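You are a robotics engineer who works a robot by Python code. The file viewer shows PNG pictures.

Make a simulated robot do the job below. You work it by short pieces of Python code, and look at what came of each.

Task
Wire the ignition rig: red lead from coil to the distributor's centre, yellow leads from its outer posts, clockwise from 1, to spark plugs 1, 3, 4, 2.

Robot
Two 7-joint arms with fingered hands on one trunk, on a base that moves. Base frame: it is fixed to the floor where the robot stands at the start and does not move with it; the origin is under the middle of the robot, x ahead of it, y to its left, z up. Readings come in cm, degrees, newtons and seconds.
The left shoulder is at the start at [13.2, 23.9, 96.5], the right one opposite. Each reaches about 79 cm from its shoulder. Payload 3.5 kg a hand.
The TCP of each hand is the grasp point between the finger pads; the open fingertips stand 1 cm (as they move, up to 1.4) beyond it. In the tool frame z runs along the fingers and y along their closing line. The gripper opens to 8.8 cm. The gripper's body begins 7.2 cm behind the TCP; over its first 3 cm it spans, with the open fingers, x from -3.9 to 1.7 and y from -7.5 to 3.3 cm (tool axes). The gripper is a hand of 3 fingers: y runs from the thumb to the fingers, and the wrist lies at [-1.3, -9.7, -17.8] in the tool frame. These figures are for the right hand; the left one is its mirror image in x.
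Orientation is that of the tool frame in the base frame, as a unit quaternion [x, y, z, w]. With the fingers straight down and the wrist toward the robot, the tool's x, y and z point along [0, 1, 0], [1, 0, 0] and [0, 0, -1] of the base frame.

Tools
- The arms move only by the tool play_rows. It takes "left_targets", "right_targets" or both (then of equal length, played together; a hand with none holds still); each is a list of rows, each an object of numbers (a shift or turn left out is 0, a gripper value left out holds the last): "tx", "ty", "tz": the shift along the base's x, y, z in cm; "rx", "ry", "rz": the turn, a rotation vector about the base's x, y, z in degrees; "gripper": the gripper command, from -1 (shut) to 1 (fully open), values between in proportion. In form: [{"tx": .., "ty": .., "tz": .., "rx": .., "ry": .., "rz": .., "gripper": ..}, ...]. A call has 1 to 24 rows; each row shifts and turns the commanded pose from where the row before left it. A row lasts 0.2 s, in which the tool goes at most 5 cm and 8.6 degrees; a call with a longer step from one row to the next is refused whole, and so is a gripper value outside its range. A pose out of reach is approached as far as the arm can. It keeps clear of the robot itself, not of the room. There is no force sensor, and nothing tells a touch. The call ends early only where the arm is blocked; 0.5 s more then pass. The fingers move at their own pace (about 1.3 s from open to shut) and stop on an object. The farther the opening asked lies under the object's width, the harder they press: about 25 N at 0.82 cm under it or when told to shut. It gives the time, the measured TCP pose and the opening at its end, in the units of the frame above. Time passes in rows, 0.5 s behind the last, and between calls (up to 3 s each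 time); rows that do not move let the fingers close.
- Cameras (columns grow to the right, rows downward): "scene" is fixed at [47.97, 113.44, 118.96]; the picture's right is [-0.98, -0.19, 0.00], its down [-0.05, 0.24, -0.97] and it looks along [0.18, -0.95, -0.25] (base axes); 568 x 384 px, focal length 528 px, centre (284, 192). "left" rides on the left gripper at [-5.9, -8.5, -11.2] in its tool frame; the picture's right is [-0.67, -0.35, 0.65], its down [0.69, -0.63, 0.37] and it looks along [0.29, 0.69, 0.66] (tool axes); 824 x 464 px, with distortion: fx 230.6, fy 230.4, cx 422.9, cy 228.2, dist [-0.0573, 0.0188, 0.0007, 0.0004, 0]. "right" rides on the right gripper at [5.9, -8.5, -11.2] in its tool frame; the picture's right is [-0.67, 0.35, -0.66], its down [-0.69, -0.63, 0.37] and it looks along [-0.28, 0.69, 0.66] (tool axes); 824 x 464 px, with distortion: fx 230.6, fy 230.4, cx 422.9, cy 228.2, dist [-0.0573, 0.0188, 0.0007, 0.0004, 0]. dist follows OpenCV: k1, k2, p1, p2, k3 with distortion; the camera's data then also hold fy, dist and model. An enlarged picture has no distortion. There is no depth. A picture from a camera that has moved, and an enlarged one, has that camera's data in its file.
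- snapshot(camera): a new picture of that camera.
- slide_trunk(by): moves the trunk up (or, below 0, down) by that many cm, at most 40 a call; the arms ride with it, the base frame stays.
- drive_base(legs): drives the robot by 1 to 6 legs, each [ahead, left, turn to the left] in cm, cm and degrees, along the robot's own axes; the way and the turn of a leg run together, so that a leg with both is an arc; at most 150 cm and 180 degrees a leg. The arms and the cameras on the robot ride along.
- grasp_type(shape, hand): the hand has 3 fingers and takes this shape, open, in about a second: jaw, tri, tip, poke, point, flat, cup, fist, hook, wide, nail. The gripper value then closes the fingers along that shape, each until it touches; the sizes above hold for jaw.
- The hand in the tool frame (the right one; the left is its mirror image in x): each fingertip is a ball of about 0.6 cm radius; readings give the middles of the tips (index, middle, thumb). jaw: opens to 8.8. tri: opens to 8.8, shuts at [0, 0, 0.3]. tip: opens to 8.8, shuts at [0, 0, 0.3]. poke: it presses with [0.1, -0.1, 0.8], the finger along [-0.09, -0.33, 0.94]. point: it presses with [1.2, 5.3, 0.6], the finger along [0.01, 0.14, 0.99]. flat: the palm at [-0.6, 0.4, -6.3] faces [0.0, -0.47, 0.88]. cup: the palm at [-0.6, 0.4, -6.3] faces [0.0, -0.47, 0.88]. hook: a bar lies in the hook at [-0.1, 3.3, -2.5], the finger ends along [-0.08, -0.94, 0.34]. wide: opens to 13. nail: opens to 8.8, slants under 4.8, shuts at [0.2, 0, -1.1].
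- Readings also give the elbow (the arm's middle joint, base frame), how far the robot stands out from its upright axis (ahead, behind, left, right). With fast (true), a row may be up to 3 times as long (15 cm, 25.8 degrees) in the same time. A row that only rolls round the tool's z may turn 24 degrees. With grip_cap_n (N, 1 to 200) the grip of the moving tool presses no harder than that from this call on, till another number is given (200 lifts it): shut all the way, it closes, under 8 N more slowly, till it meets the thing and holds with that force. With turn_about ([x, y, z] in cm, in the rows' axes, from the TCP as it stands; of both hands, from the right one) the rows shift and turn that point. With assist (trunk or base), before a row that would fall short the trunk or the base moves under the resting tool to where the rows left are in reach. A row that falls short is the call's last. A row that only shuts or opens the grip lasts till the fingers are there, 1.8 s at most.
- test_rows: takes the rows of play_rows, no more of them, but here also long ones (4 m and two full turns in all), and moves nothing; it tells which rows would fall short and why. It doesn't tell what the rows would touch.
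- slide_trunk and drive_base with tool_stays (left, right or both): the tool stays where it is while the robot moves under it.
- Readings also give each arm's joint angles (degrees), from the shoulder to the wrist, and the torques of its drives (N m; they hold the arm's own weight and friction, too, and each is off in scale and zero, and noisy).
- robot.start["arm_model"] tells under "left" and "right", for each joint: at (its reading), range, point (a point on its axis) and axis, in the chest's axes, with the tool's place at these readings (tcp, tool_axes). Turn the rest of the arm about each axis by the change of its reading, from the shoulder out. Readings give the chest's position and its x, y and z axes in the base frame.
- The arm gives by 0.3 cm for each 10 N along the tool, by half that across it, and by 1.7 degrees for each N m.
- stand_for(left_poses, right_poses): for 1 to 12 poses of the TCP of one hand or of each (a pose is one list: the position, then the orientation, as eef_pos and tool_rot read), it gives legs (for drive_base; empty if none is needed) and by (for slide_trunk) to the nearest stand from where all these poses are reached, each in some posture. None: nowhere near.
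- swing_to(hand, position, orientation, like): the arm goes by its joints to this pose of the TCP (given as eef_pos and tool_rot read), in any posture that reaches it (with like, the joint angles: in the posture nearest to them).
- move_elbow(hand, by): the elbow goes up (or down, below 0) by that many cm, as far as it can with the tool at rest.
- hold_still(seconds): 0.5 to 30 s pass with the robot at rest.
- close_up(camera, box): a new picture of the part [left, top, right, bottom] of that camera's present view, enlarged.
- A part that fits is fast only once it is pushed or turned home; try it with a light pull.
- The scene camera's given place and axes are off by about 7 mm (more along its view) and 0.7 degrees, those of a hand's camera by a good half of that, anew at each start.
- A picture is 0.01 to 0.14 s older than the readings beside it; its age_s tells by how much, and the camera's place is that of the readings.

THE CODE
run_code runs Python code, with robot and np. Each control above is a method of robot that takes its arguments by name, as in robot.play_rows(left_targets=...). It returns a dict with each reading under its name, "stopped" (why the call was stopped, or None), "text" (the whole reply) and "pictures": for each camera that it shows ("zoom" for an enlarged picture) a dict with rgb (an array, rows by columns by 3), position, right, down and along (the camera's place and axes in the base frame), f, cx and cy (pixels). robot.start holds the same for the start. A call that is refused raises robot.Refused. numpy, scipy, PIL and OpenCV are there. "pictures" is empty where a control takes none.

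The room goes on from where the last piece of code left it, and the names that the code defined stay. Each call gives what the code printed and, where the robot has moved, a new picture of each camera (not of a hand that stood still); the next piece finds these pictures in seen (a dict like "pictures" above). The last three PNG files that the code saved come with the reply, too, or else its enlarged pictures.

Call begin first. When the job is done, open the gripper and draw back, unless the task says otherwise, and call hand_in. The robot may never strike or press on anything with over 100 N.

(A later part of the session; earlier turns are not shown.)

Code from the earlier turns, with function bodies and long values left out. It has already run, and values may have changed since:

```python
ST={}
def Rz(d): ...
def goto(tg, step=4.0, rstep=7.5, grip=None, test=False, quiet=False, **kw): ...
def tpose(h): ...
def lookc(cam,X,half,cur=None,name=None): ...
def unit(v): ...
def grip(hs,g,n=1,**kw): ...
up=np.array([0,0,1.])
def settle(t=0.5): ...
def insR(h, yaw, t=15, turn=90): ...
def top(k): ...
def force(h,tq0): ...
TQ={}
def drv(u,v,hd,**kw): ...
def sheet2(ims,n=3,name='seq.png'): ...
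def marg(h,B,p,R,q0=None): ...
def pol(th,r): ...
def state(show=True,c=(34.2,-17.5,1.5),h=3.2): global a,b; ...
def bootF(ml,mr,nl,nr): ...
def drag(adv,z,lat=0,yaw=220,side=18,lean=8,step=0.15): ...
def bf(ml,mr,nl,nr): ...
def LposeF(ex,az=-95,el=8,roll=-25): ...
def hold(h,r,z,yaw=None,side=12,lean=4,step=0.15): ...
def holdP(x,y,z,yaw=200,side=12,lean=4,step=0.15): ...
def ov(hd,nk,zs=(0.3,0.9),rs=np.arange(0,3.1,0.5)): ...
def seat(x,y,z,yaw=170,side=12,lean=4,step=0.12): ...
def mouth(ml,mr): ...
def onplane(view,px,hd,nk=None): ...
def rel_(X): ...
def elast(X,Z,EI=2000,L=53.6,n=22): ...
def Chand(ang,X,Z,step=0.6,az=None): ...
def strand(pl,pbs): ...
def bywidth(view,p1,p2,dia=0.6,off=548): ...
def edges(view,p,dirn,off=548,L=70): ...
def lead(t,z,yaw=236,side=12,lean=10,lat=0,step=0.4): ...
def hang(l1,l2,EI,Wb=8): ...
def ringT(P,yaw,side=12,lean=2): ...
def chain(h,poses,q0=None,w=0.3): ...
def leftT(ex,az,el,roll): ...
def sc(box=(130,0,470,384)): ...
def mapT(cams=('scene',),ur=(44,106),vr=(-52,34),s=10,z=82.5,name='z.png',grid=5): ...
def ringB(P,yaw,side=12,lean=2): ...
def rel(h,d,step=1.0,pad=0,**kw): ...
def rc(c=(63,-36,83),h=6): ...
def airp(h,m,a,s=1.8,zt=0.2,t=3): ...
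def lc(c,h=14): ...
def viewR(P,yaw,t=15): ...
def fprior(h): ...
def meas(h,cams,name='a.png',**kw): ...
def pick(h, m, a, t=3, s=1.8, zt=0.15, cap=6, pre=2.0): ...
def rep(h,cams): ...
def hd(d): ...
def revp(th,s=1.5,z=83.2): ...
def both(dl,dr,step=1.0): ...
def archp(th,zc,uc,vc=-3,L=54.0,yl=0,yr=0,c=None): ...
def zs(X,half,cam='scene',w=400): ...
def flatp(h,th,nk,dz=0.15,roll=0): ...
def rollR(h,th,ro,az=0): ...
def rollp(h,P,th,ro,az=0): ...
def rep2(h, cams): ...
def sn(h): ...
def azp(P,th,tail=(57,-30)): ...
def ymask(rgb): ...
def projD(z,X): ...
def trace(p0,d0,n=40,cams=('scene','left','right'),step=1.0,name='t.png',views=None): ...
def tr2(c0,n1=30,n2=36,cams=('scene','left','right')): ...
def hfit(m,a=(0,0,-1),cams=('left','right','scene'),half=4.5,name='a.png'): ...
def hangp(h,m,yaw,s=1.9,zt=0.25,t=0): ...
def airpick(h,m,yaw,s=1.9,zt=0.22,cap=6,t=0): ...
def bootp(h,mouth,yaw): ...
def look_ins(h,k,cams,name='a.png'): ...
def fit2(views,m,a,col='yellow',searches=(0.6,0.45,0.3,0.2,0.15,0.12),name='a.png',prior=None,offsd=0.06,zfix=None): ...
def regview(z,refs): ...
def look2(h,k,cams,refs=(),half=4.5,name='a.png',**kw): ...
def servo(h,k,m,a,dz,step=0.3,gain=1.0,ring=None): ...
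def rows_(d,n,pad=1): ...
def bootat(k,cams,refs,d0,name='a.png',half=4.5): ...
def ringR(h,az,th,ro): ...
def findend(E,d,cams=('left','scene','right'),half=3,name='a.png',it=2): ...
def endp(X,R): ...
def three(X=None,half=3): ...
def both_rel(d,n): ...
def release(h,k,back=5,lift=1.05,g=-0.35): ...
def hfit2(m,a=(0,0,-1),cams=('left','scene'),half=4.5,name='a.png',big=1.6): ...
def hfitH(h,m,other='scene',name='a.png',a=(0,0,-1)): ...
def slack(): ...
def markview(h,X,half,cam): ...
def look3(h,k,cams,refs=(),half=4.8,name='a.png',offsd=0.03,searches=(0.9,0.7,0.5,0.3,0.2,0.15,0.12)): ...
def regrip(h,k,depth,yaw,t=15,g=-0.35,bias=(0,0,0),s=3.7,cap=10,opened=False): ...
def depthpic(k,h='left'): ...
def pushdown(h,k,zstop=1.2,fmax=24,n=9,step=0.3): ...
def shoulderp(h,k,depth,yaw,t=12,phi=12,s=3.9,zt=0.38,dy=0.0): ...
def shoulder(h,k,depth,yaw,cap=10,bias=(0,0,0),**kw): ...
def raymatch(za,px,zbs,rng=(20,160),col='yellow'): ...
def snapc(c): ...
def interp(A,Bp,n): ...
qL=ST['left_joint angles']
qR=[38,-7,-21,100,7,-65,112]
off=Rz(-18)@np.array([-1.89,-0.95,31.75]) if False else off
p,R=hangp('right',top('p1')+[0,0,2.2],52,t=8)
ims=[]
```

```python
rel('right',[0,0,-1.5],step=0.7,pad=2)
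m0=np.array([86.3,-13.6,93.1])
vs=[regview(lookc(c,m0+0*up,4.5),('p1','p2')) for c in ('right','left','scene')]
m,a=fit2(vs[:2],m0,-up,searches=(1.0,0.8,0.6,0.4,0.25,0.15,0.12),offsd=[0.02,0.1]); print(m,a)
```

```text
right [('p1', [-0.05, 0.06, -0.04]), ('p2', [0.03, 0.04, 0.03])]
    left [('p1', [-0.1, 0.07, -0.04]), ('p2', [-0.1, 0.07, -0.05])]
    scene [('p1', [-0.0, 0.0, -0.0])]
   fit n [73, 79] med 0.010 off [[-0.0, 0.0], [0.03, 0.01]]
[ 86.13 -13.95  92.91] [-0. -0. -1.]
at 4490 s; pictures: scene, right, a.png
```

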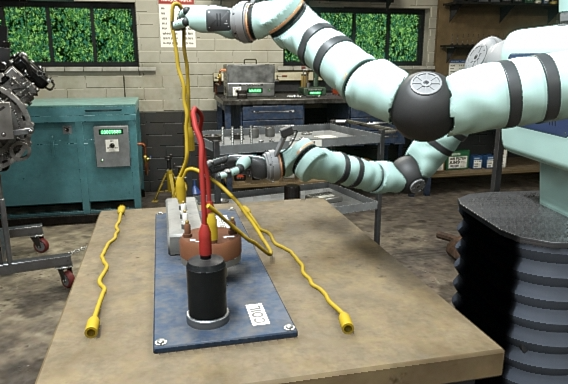

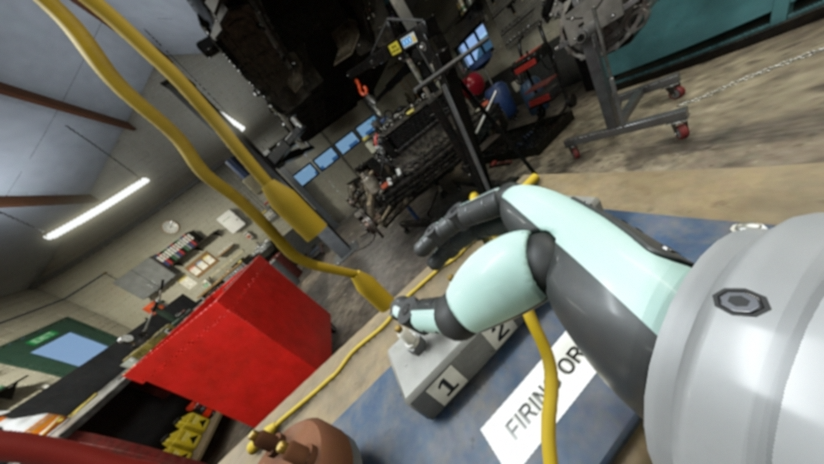

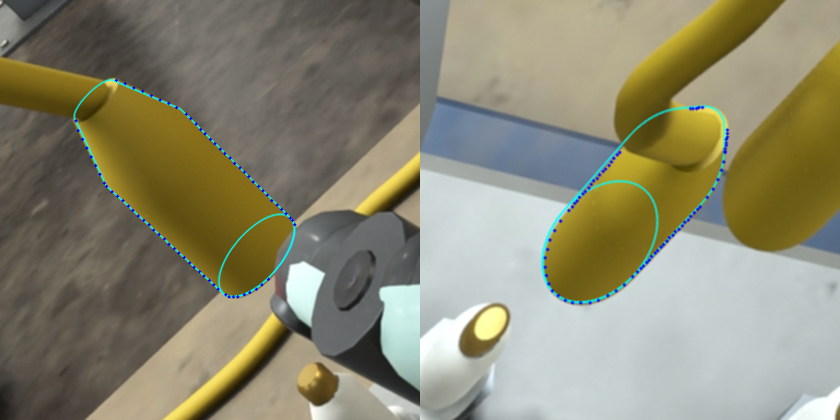

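```python
def hangfit(k,m0,cams=('right','left'),refs=(),offsd=None,searches=(0.8,0.6,0.4,0.25,0.15,0.12),half=4.5,a0=(0,0,-1)):
    vs=[regview(lookc(c,np.array(m0)+0.5*up,half),refs) for c in cams]
    m,a=fit2(vs,np.array(m0,float),unit(a0),searches=searches,offsd=offsd or [0.02]+[0.08]*(len(cams)-1)); print('mouth-top',np.round(m-top(k),2),'axis',np.round(a,3)); return m,a
d=top('p1')+[0,0,0.5]-m
rel('left',[d[0],d[1],0],step=0.2,pad=2); rel('left',[0,0,d[2]],step=0.3,pad=2); robot.hold_still(seconds=2)
m,a=hangfit('p1',top('p1')+[0,0,0.5],refs=('p1','p2'))
```

```text
right [('p2', [0.02, 0.04, 0.03])]
    left [('p2', [-0.12, 0.03, -0.05])]
   fit n [55, 79] med 0.015 off [[0.0, 0.0], [0.08, -0.03]]
mouth-top [-0.09  0.08  0.39] axis [-0. -0. -1.]
at 4495 s; pictures: scene, left, a.png
```

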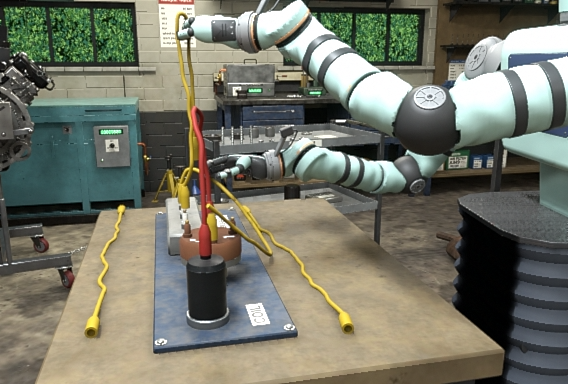

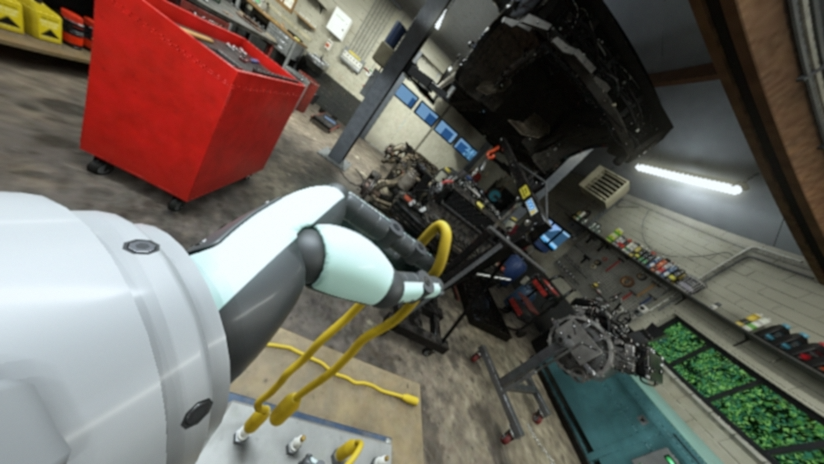

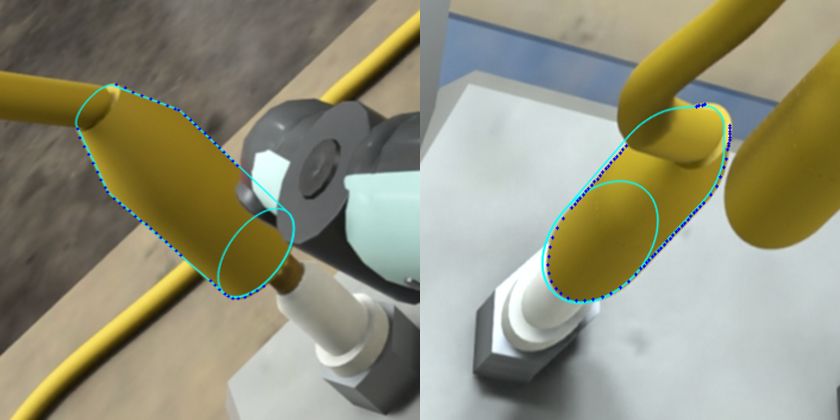

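```python
rel('left',[0.08,-0.07,0],step=0.1,pad=4)
ims=[]
for i in range(3):
    rel('left',[0,0,-0.65],step=0.2,pad=2); zs(top('p1')+up,3.5,'right'); zs(top('p1')+up,3.5,'scene')
sheet2(ims,3)
m,a=hangfit('p1',top('p1')-1.4*up,refs=('p2',))
```

```text
right []
    left [('p2', [-0.21, 0.07, -0.1])]
   fit n [48, 56] med 0.012 off [[0.0, 0.0], [0.09, -0.07]]
mouth-top [-0.    0.06 -0.92] axis [-0.3   0.13 -0.95]
at 4503 s; pictures: scene, left, seq.png, a.png
```

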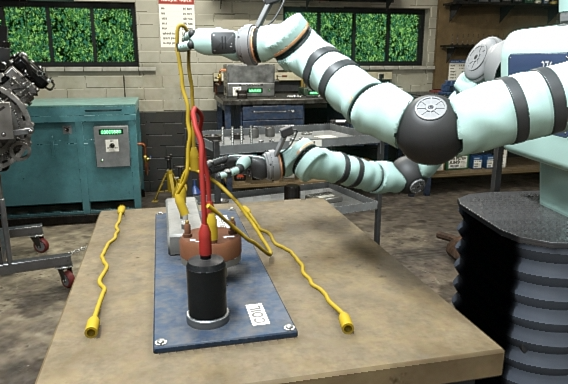

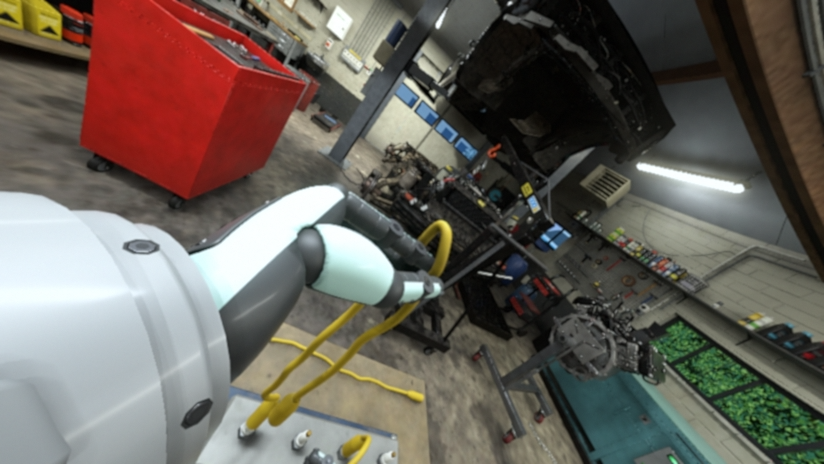

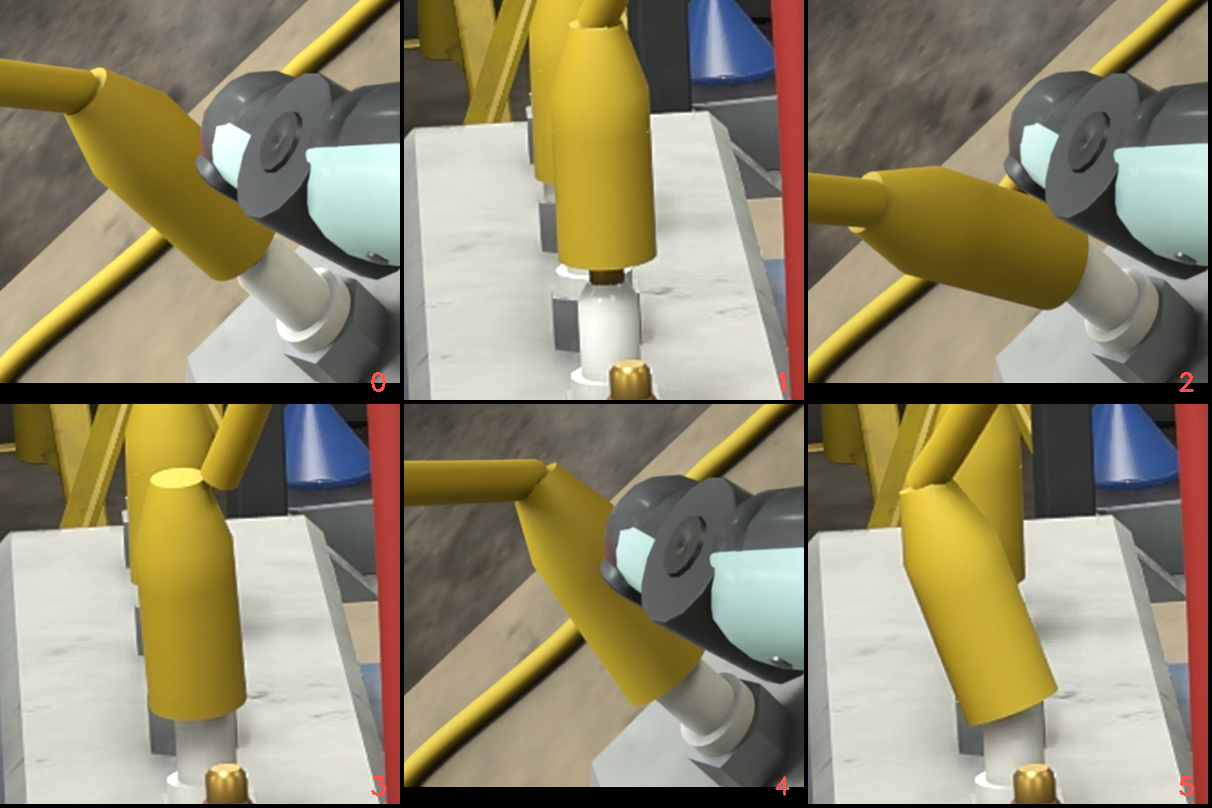

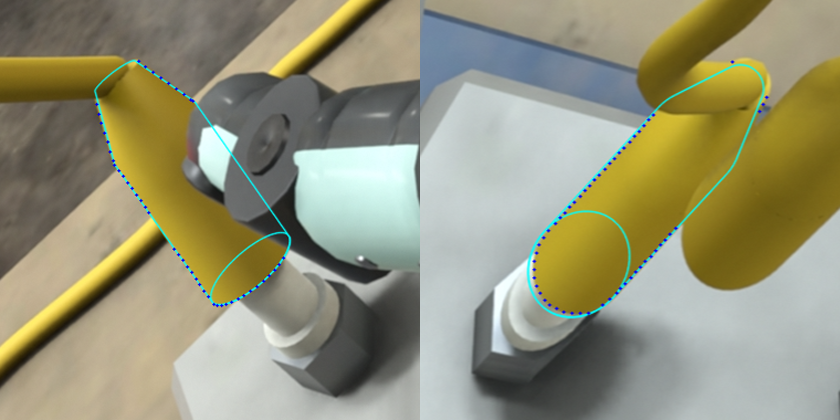

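```python
ims=[]
rel('left',[-0.5,0.3,0.45],step=0.15,pad=6); zs(top('p1')+up,3.5,'right'); zs(top('p1')+up,3.5,'scene')
m,a=hangfit('p1',top('p1')-0.9*up,refs=('p2',),a0=(-0.1,0.05,-1))
sheet2(ims,2)
```

```text
right []
    left [('p2', [-0.12, -0.06, -0.03])]
   fit n [49, 61] med 0.014 off [[0.0, 0.01], [0.1, -0.03]]
mouth-top [ 0.03  0.06 -0.93] axis [-0.05  0.02 -1.  ]
at 4505 s; pictures: scene, left, a.png, seq.png
```

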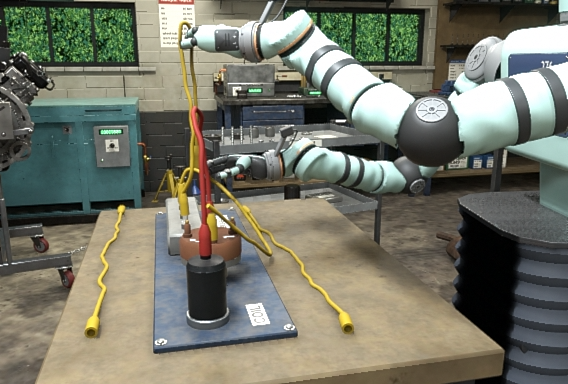

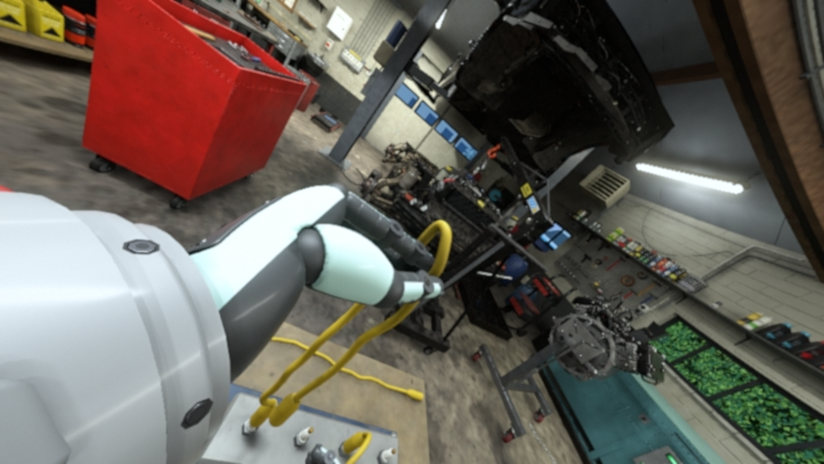

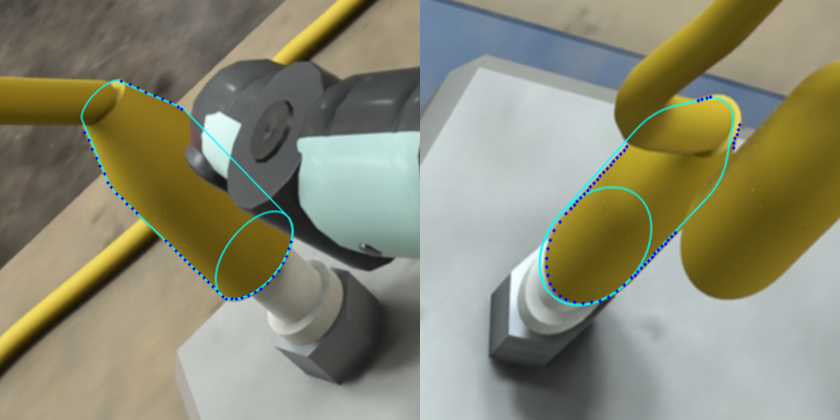

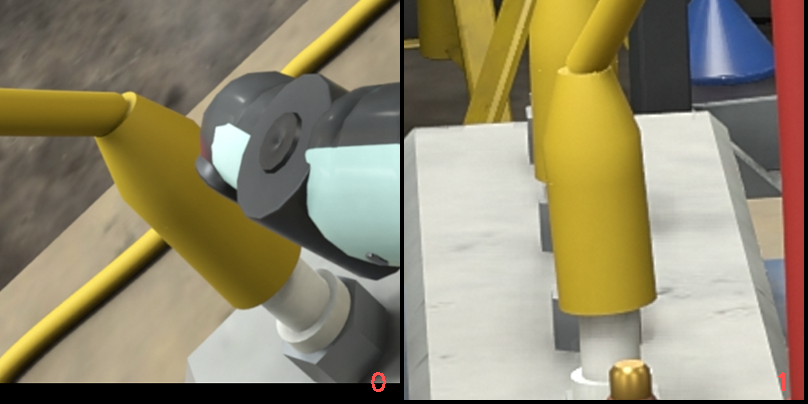

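```python
ims=[]
rel('left',[-0.3,0.15,-0.4],step=0.1,pad=6); zs(top('p1')+up,3.5,'right'); zs(top('p1')+up,3.5,'scene')
m,a=hangfit('p1',top('p1')-1.2*up,refs=('p2',),a0=(-0.05,0.02,-1))
dep=top('p1')[2]-m[2]
p,R=shoulderp('right','p1',dep,52)
goto({'right':(p-4*R[:,2]+[0,0,0.8],R)},step=0.7,rstep=3); settle()
zs(top('p1')+2*up,4.5,'left');markview('right',top('p1')+2*up,4.5,'right'); zs(top('p1')+2*up,8,'scene')
sheet2(ims,3)
```

```text
right []
    left [('p2', [0.07, -0.04, 0.04])]
   fit n [49, 49] med 0.007 off [[0.0, 0.01], [0.1, -0.06]]
mouth-top [-0.03  0.05 -0.89] axis [-0.05  0.04 -1.  ]
right at [ 81.91 -15.96  95.24] err [-0.12 -0.12 -0.04] rot err 0.41 q [ 36.  18. -16.  87.  10. -46. 131.] elb [ 35. -26.  93.] w 3.16
at 4510 s; pictures: scene, right, left, a.png, seq.png
```

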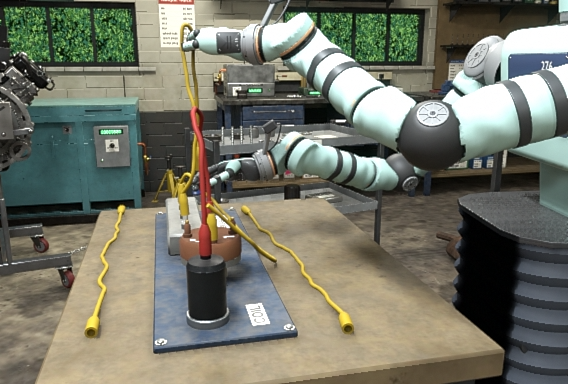

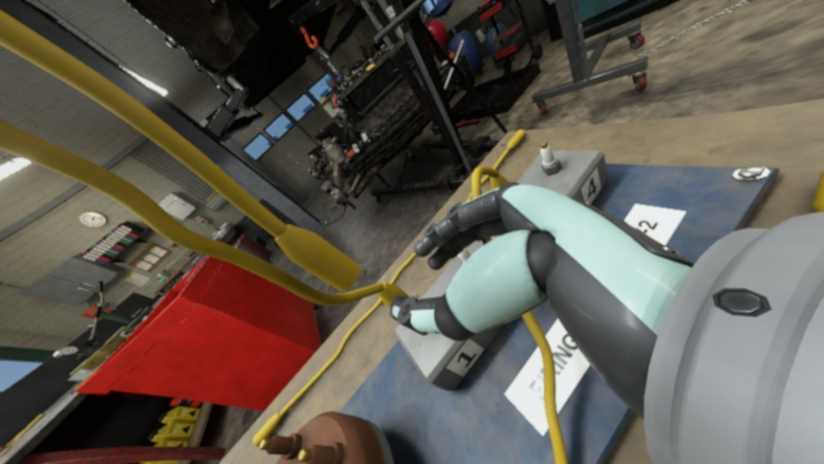

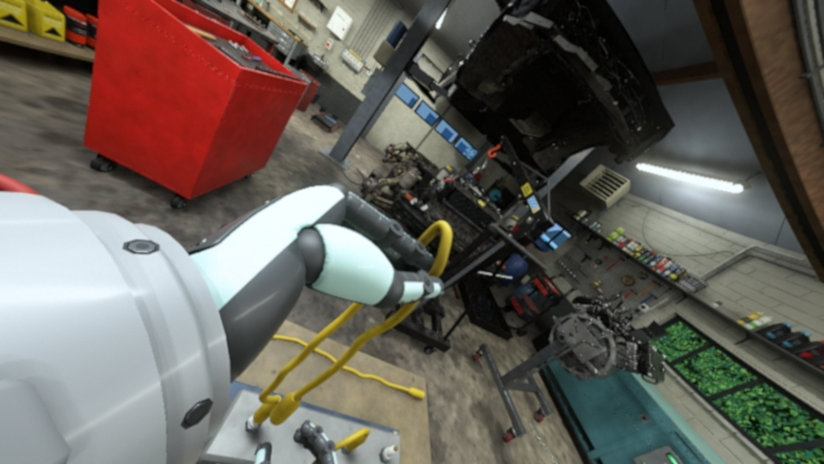

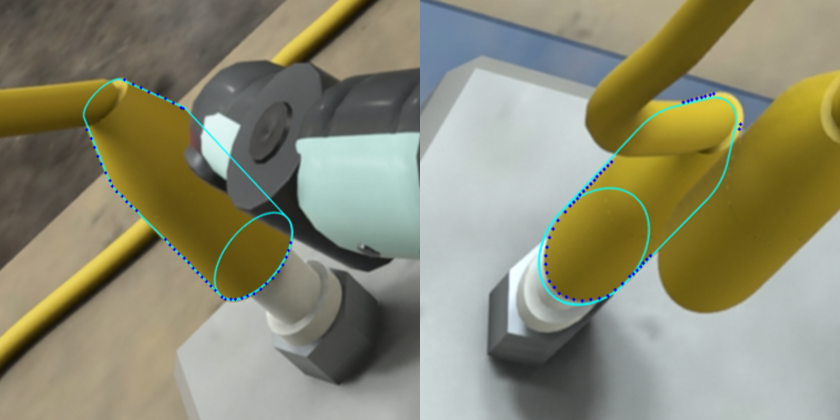

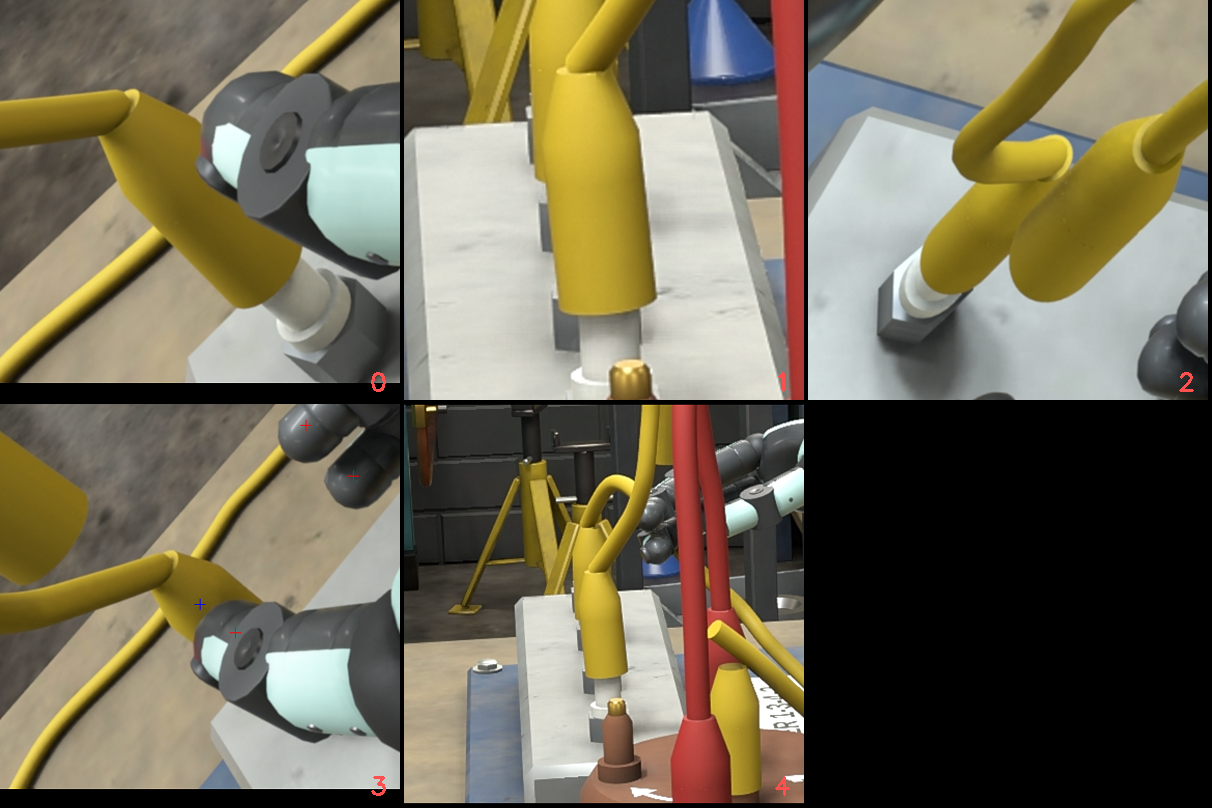

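```python
p,R=shoulderp('right','p1',dep,52)
goto({'right':(p-3.5*R[:,2]*[1,1,0],R)},step=0.5,rstep=3,quiet=True)
shoulder('right','p1',dep,52)
ims=[]; markview('right',top('p1')+2*up,3.5,'right'); zs(top('p1')+1.5*up,3.5,'scene'); zs(top('p1')+2*up,3.5,'left')
sheet2(ims,3)
```

```text
[-0.34 -0.33  2.63] [[0.54, -0.03, 0.21], [-0.9, 1.04, 0.16], [0.03, -0.92, 0.15]]
at 4516 s; pictures: scene, right, seq.png
```

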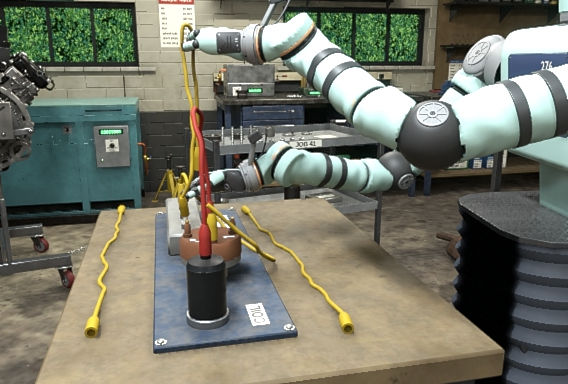

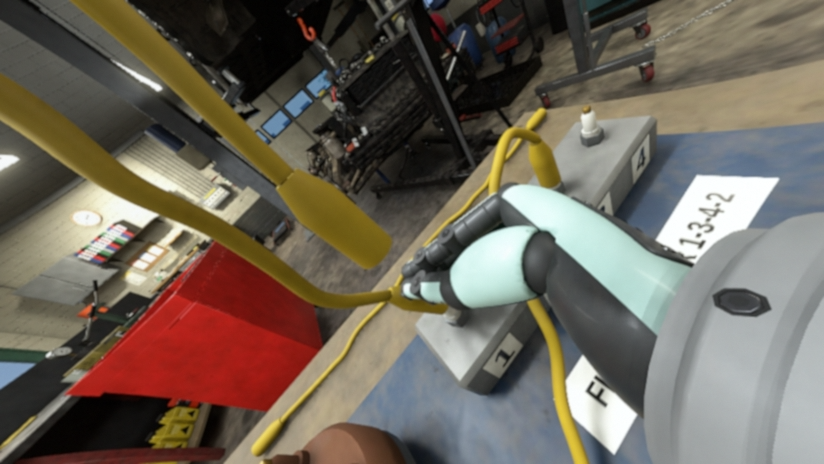

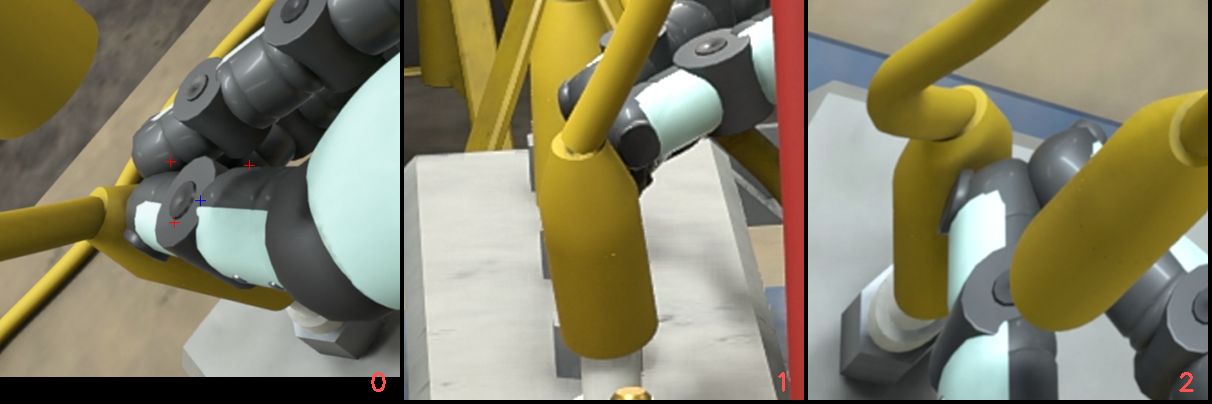

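```python
grip('right',-0.7,2); grip('right',-0.3,2)
p,R=tpose('right'); goto({'right':(p-3.5*R[:,2]*[1,1,0],R)},step=0.5,rstep=3,quiet=True)
rel('left',[0.3,-0.15,0.45],step=0.1,pad=6)
ims=[]; three(top('p1')+1.5*up,3.5); sheet2(ims,3)
m,a=hangfit('p1',top('p1')-0.9*up,refs=('p2',),a0=(-0.05,-0.05,-1))
```

```text
right []
    left []
   fit n [41, 72] med 0.007 off [[-0.0, 0.0], [0.03, 0.36]]
mouth-top [ 0.36  0.13 -0.98] axis [ 0.06 -0.04 -1.  ]
at 4523 s; pictures: scene, right, left, seq.png, a.png
```

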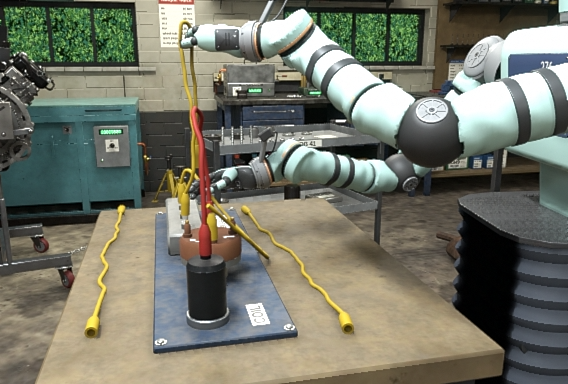

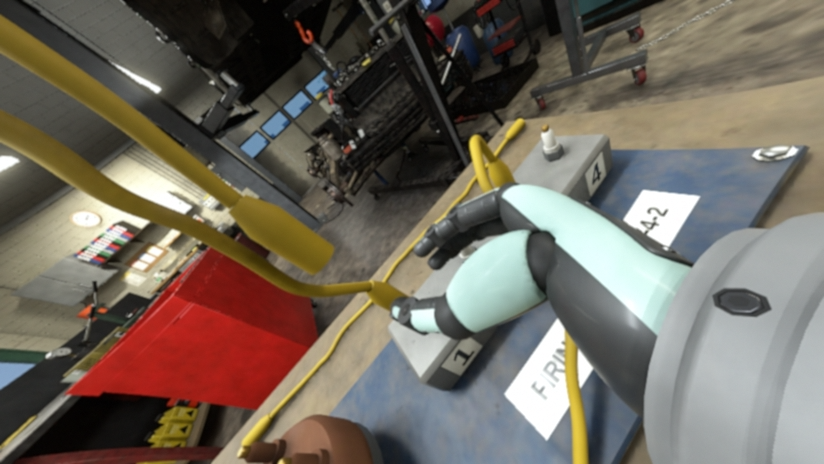

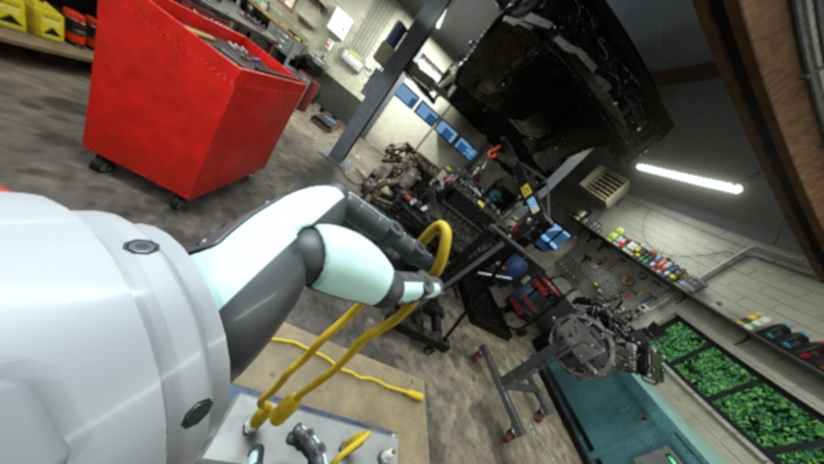

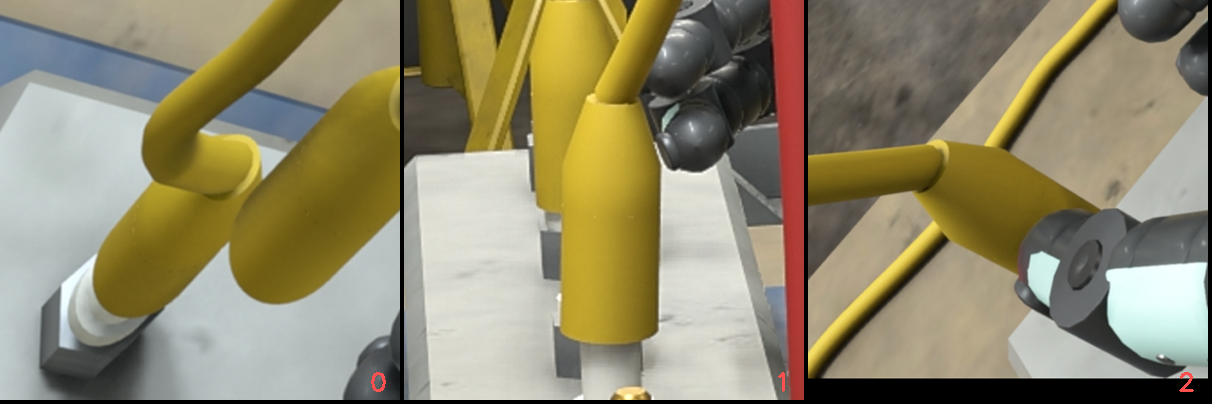

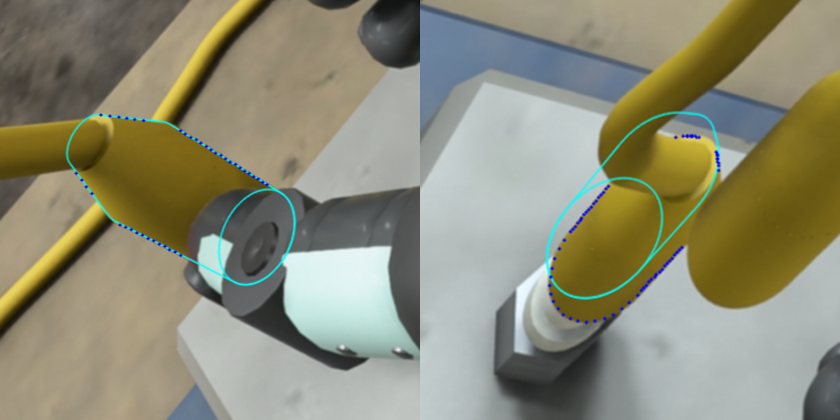

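```python
grip('right',-0.4,2)
m=top('p1')+[0.02,0.05,-0.85]
p,R=hangp('right',m,55,s=2.15,zt=0.12,t=9)
goto({'right':(p-3*R[:,2],R)},step=0.5,rstep=3,quiet=True)
airpick('right',m,55,s=2.15,zt=0.12,cap=6,t=9)
TQ['right']=np.array(ST['right_joint torques'])
ims=[]; markview('right',top('p1')+1*up,3.5,'right'); zs(top('p1')+1*up,3.5,'scene'); zs(top('p1')+1*up,3.5,'left')
rel('left',[0,0,-0.7],step=0.2)
for i in range(3):
    rel('right',[0,0,-0.25],step=0.15,pad=1); print(np.round(tpose('right')[0]-top('p1'),2),np.round(force('right',TQ['right']),1),ST['right_fingertips'])
markview('right',top('p1')+1*up,3.5,'right'); zs(top('p1')+1*up,3.5,'scene'); zs(top('p1')+1*up,3.5,'left')
sheet2(ims,3)
```

```text
err [ 0.19 -0.08 -0.25]
w 0.69 [[0.56, 0.78, 0.38], [-0.95, 1.01, 0.42], [-0.02, -1.32, 0.31]]
[0.04 0.03 1.06] [-0.2  0.1 -5.3] [[0.41, 0.43, 0.28], [-1.02, 0.96, 0.4], [0.19, -0.91, 0.22]]
[0.08 0.   0.93] [-2.1 -0.2 -7.6] [[0.56, 0.54, 0.21], [-0.99, 1.09, 0.39], [0.3, -0.87, 0.2]]
[0.03 0.06 0.87] [ -2.8   0.2 -10. ] [[0.56, 0.54, 0.21], [-0.99, 1.09, 0.39], [0.39, -0.85, 0.15]]
at 4536 s; pictures: scene, right, left, seq.png
```

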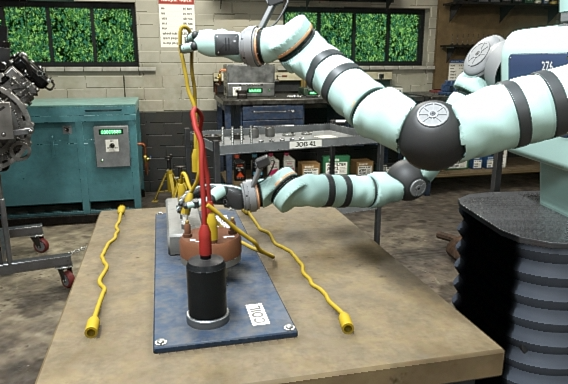

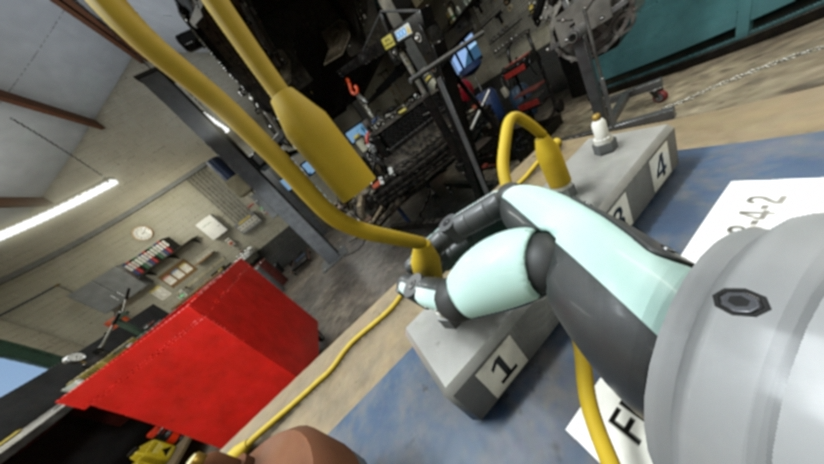

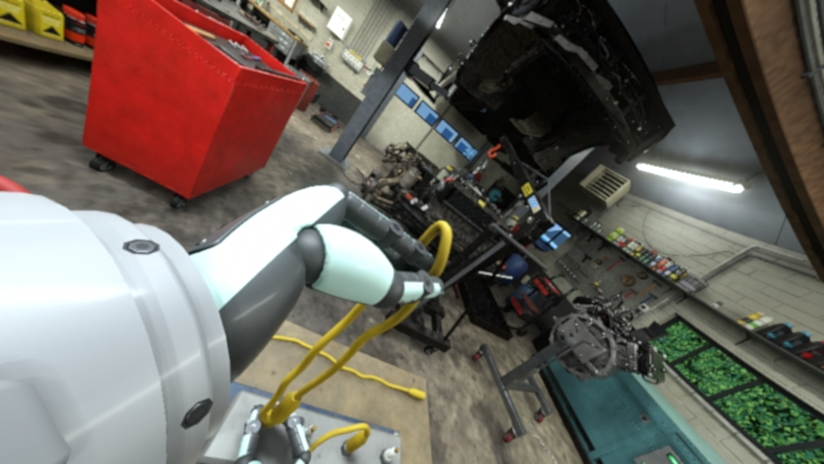

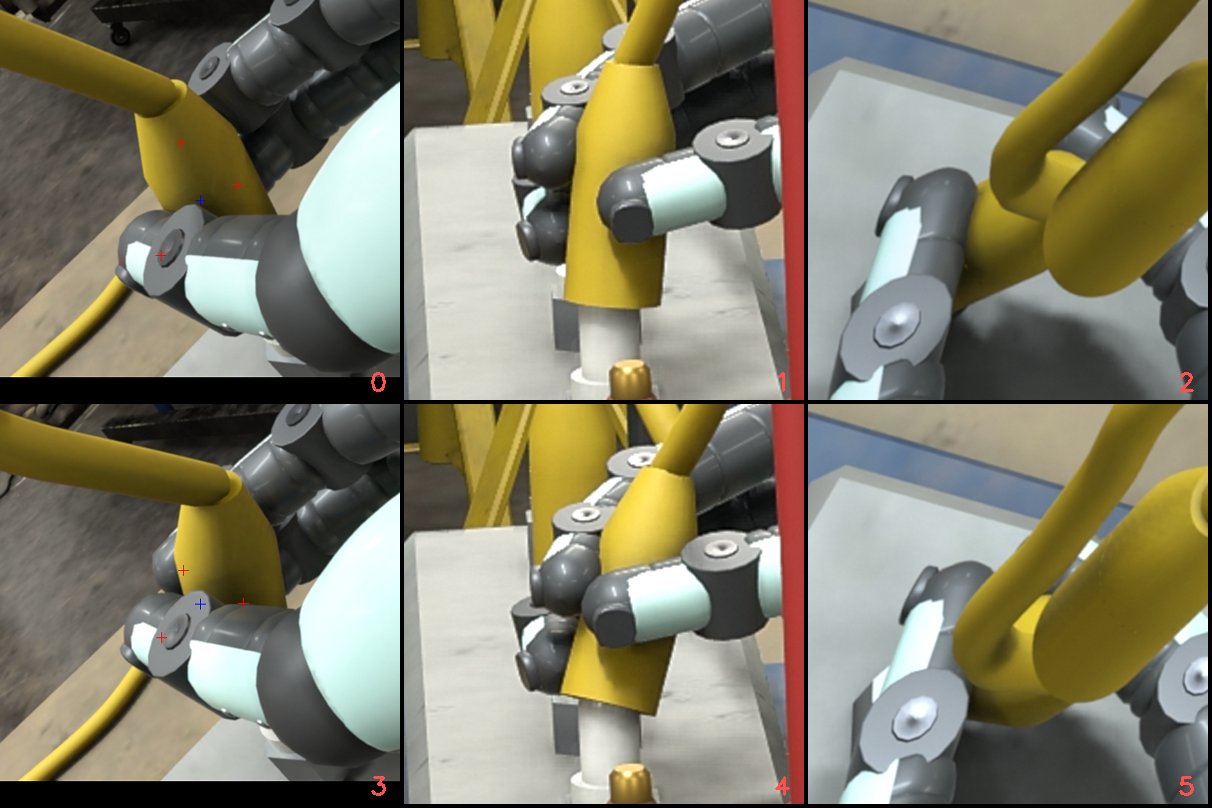

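```python
rel('right',[0,0,0.7],step=0.2,pad=1); rel('left',[0,0,0.7],step=0.2)
grip('right',-0.6,2); grip('right',-0.35,2); settle()
p,R=tpose('right'); goto({'right':(p-0.5*R[:,2]*[1,1,0],R)},step=0.2,quiet=True); robot.hold_still(seconds=1)
ims=[]; markview('right',top('p1')+1*up,3.5,'right'); zs(top('p1')+1*up,3.5,'scene'); zs(top('p1')+1*up,3.5,'left')
sheet2(ims,3)
m,a=hangfit('p1',top('p1')-0.85*up,refs=(),offsd=[0.03,0.15]); print(tpose('right')[0]-top('p1'))
```

```text
right []
    left []
   fit n [47, 59] med 0.014 off [[-0.0, -0.0], [-0.15, 0.19]]
mouth-top [ 0.18  0.02 -0.95] axis [ 0.03  0.01 -1.  ]
[-0.42 -0.45  1.15]
at 4543 s; pictures: scene, right, left, seq.png, a.png
```

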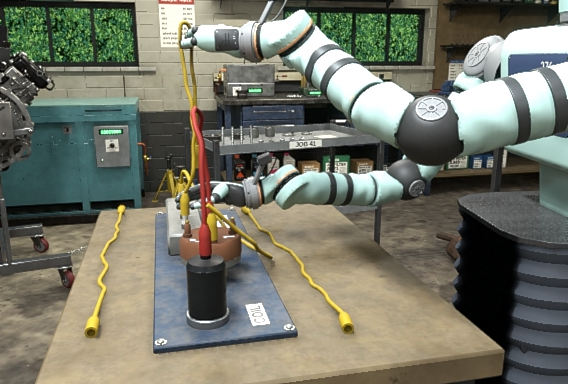

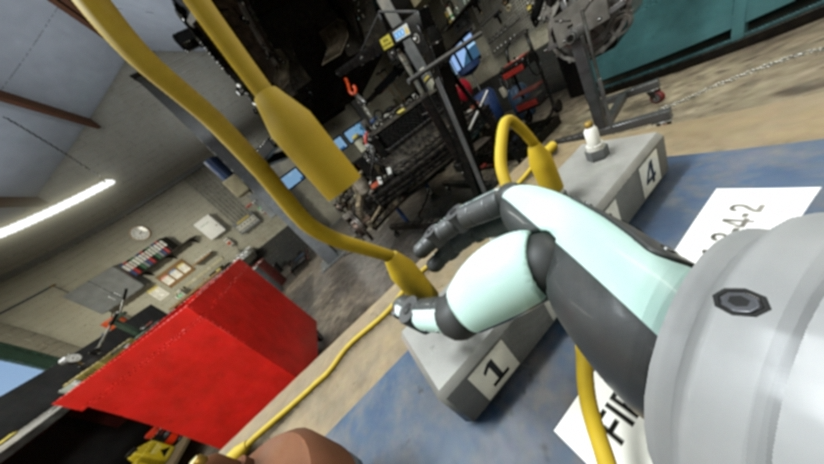

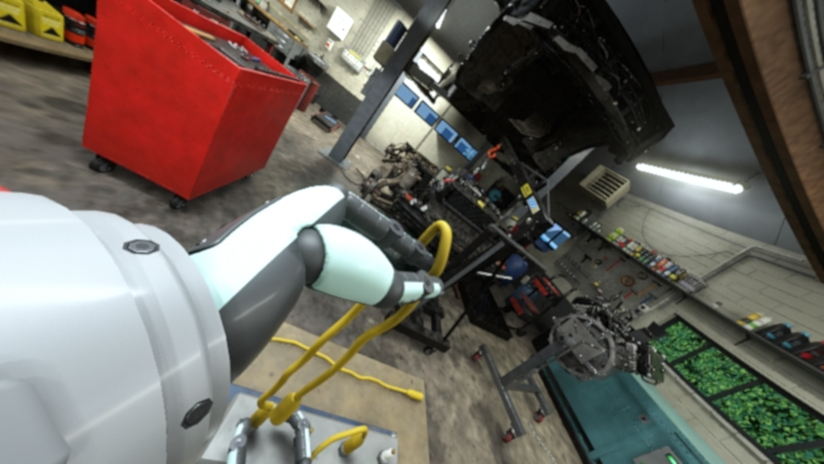

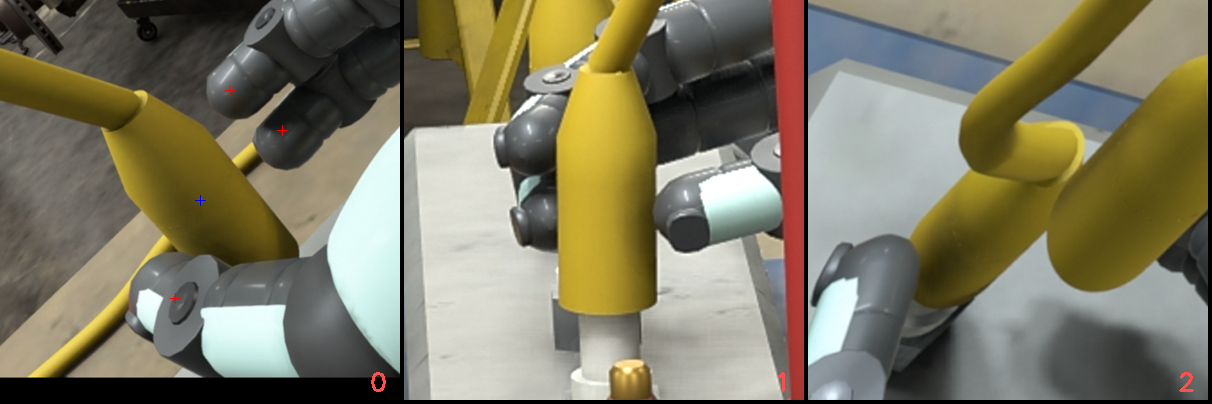

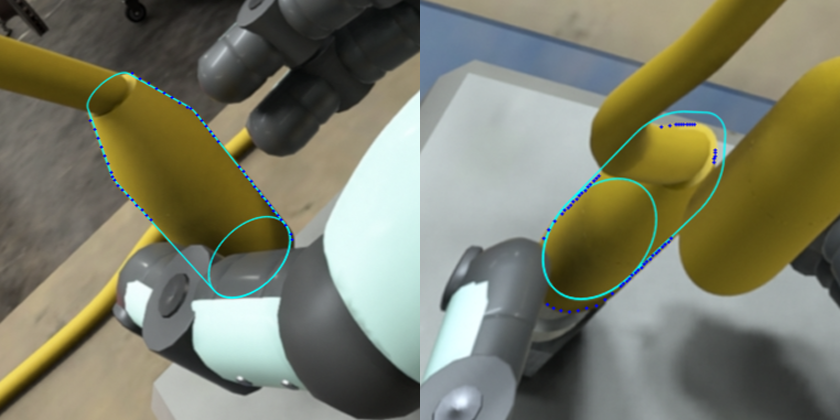

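```python
def precise(h,p,R,tol=0.07,n=4):
    goto({h:(p,R)},step=0.4,rstep=2,quiet=True); settle()
    for i in range(n):
        e=p-tpose(h)[0]
        if np.abs(e).max()<tol: break
        rel(h,0.7*e,step=0.2,pad=2)
    print('err',np.round(tpose(h)[0]-p,2))
m=top('p1')+[0.02,0.03,-0.9]
p,R=hangp('right',m,55,s=2.1,zt=0.33,t=6)
precise('right',p,R)
grip('right',-0.5,1,grip_cap_n=6); grip('right',-1,3); print(ST['right_fingertips'],np.round(tpose('right')[0]-top('p1'),2))
TQ['right']=np.array(ST['right_joint torques'])
ims=[]; markview('right',top('p1')+1*up,3.5,'right'); zs(top('p1')+1*up,3.5,'scene'); zs(top('p1')+1*up,3.5,'left')
sheet2(ims,3)
```

```text
err [ 0.02 -0.04 -0.01]
[[0.52, 1.14, 0.31], [-0.88, 1.23, 0.25], [-0.04, -1.47, 0.19]] [-0.22 -0.23  1.22]
at 4547 s; pictures: scene, right, seq.png
```

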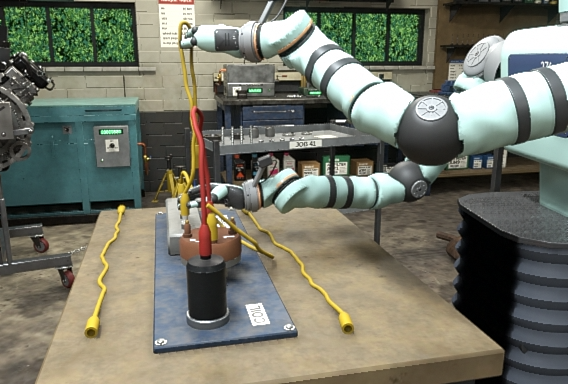

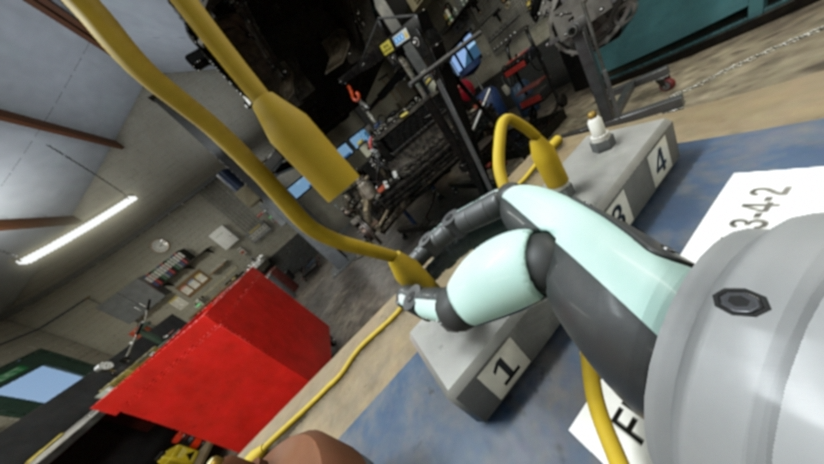

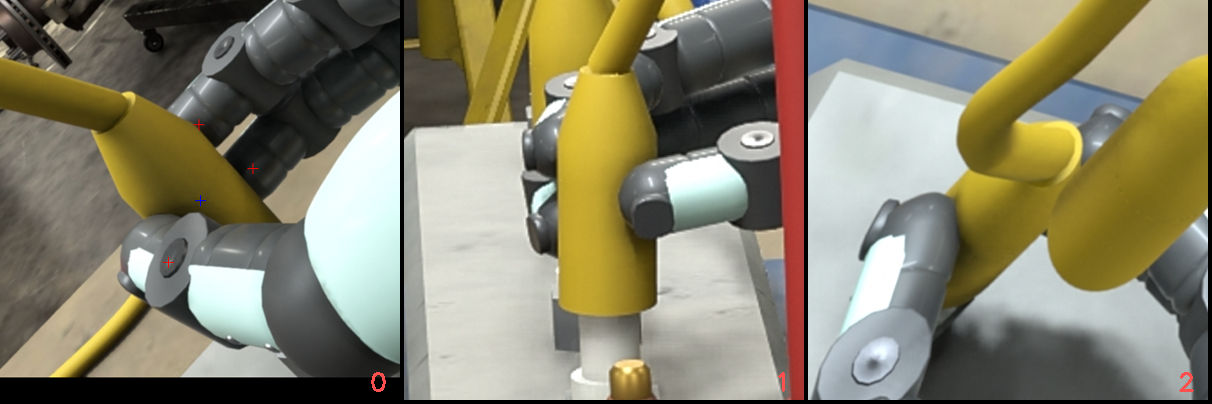

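```python
ims=[]
rel('left',[0,0,-0.4],step=0.2)
for i in range(4):
    rel('right',[0,0,-0.2],step=0.1,pad=1); F=force('right',TQ['right']); print(np.round(tpose('right')[0]-top('p1'),2),np.round(F,1),ST['right_fingertips'])
    if i in (1,3) or F[2]<-5: markview('right',top('p1')+1*up,3.5,'right'); zs(top('p1')+1*up,3.5,'scene'); zs(top('p1')+1*up,3.5,'left')
    if F[2]<-5: break
sheet2(ims,3)
```

```text
[-0.29 -0.14  1.16] [-2.5 -0.2 -1.1] [[0.52, 1.14, 0.31], [-0.88, 1.23, 0.25], [-0.04, -1.47, 0.19]]
[-0.16 -0.19  1.04] [-0.3  1.2 -2.8] [[0.52, 1.14, 0.31], [-0.88, 1.23, 0.25], [-0.04, -1.47, 0.19]]
[-0.12 -0.09  0.91] [ 0.6  2.  -5.2] [[0.63, 1.03, 0.27], [-0.86, 1.25, 0.44], [0.12, -1.39, 0.23]]
at 4550 s; pictures: scene, right, left, seq.png
```

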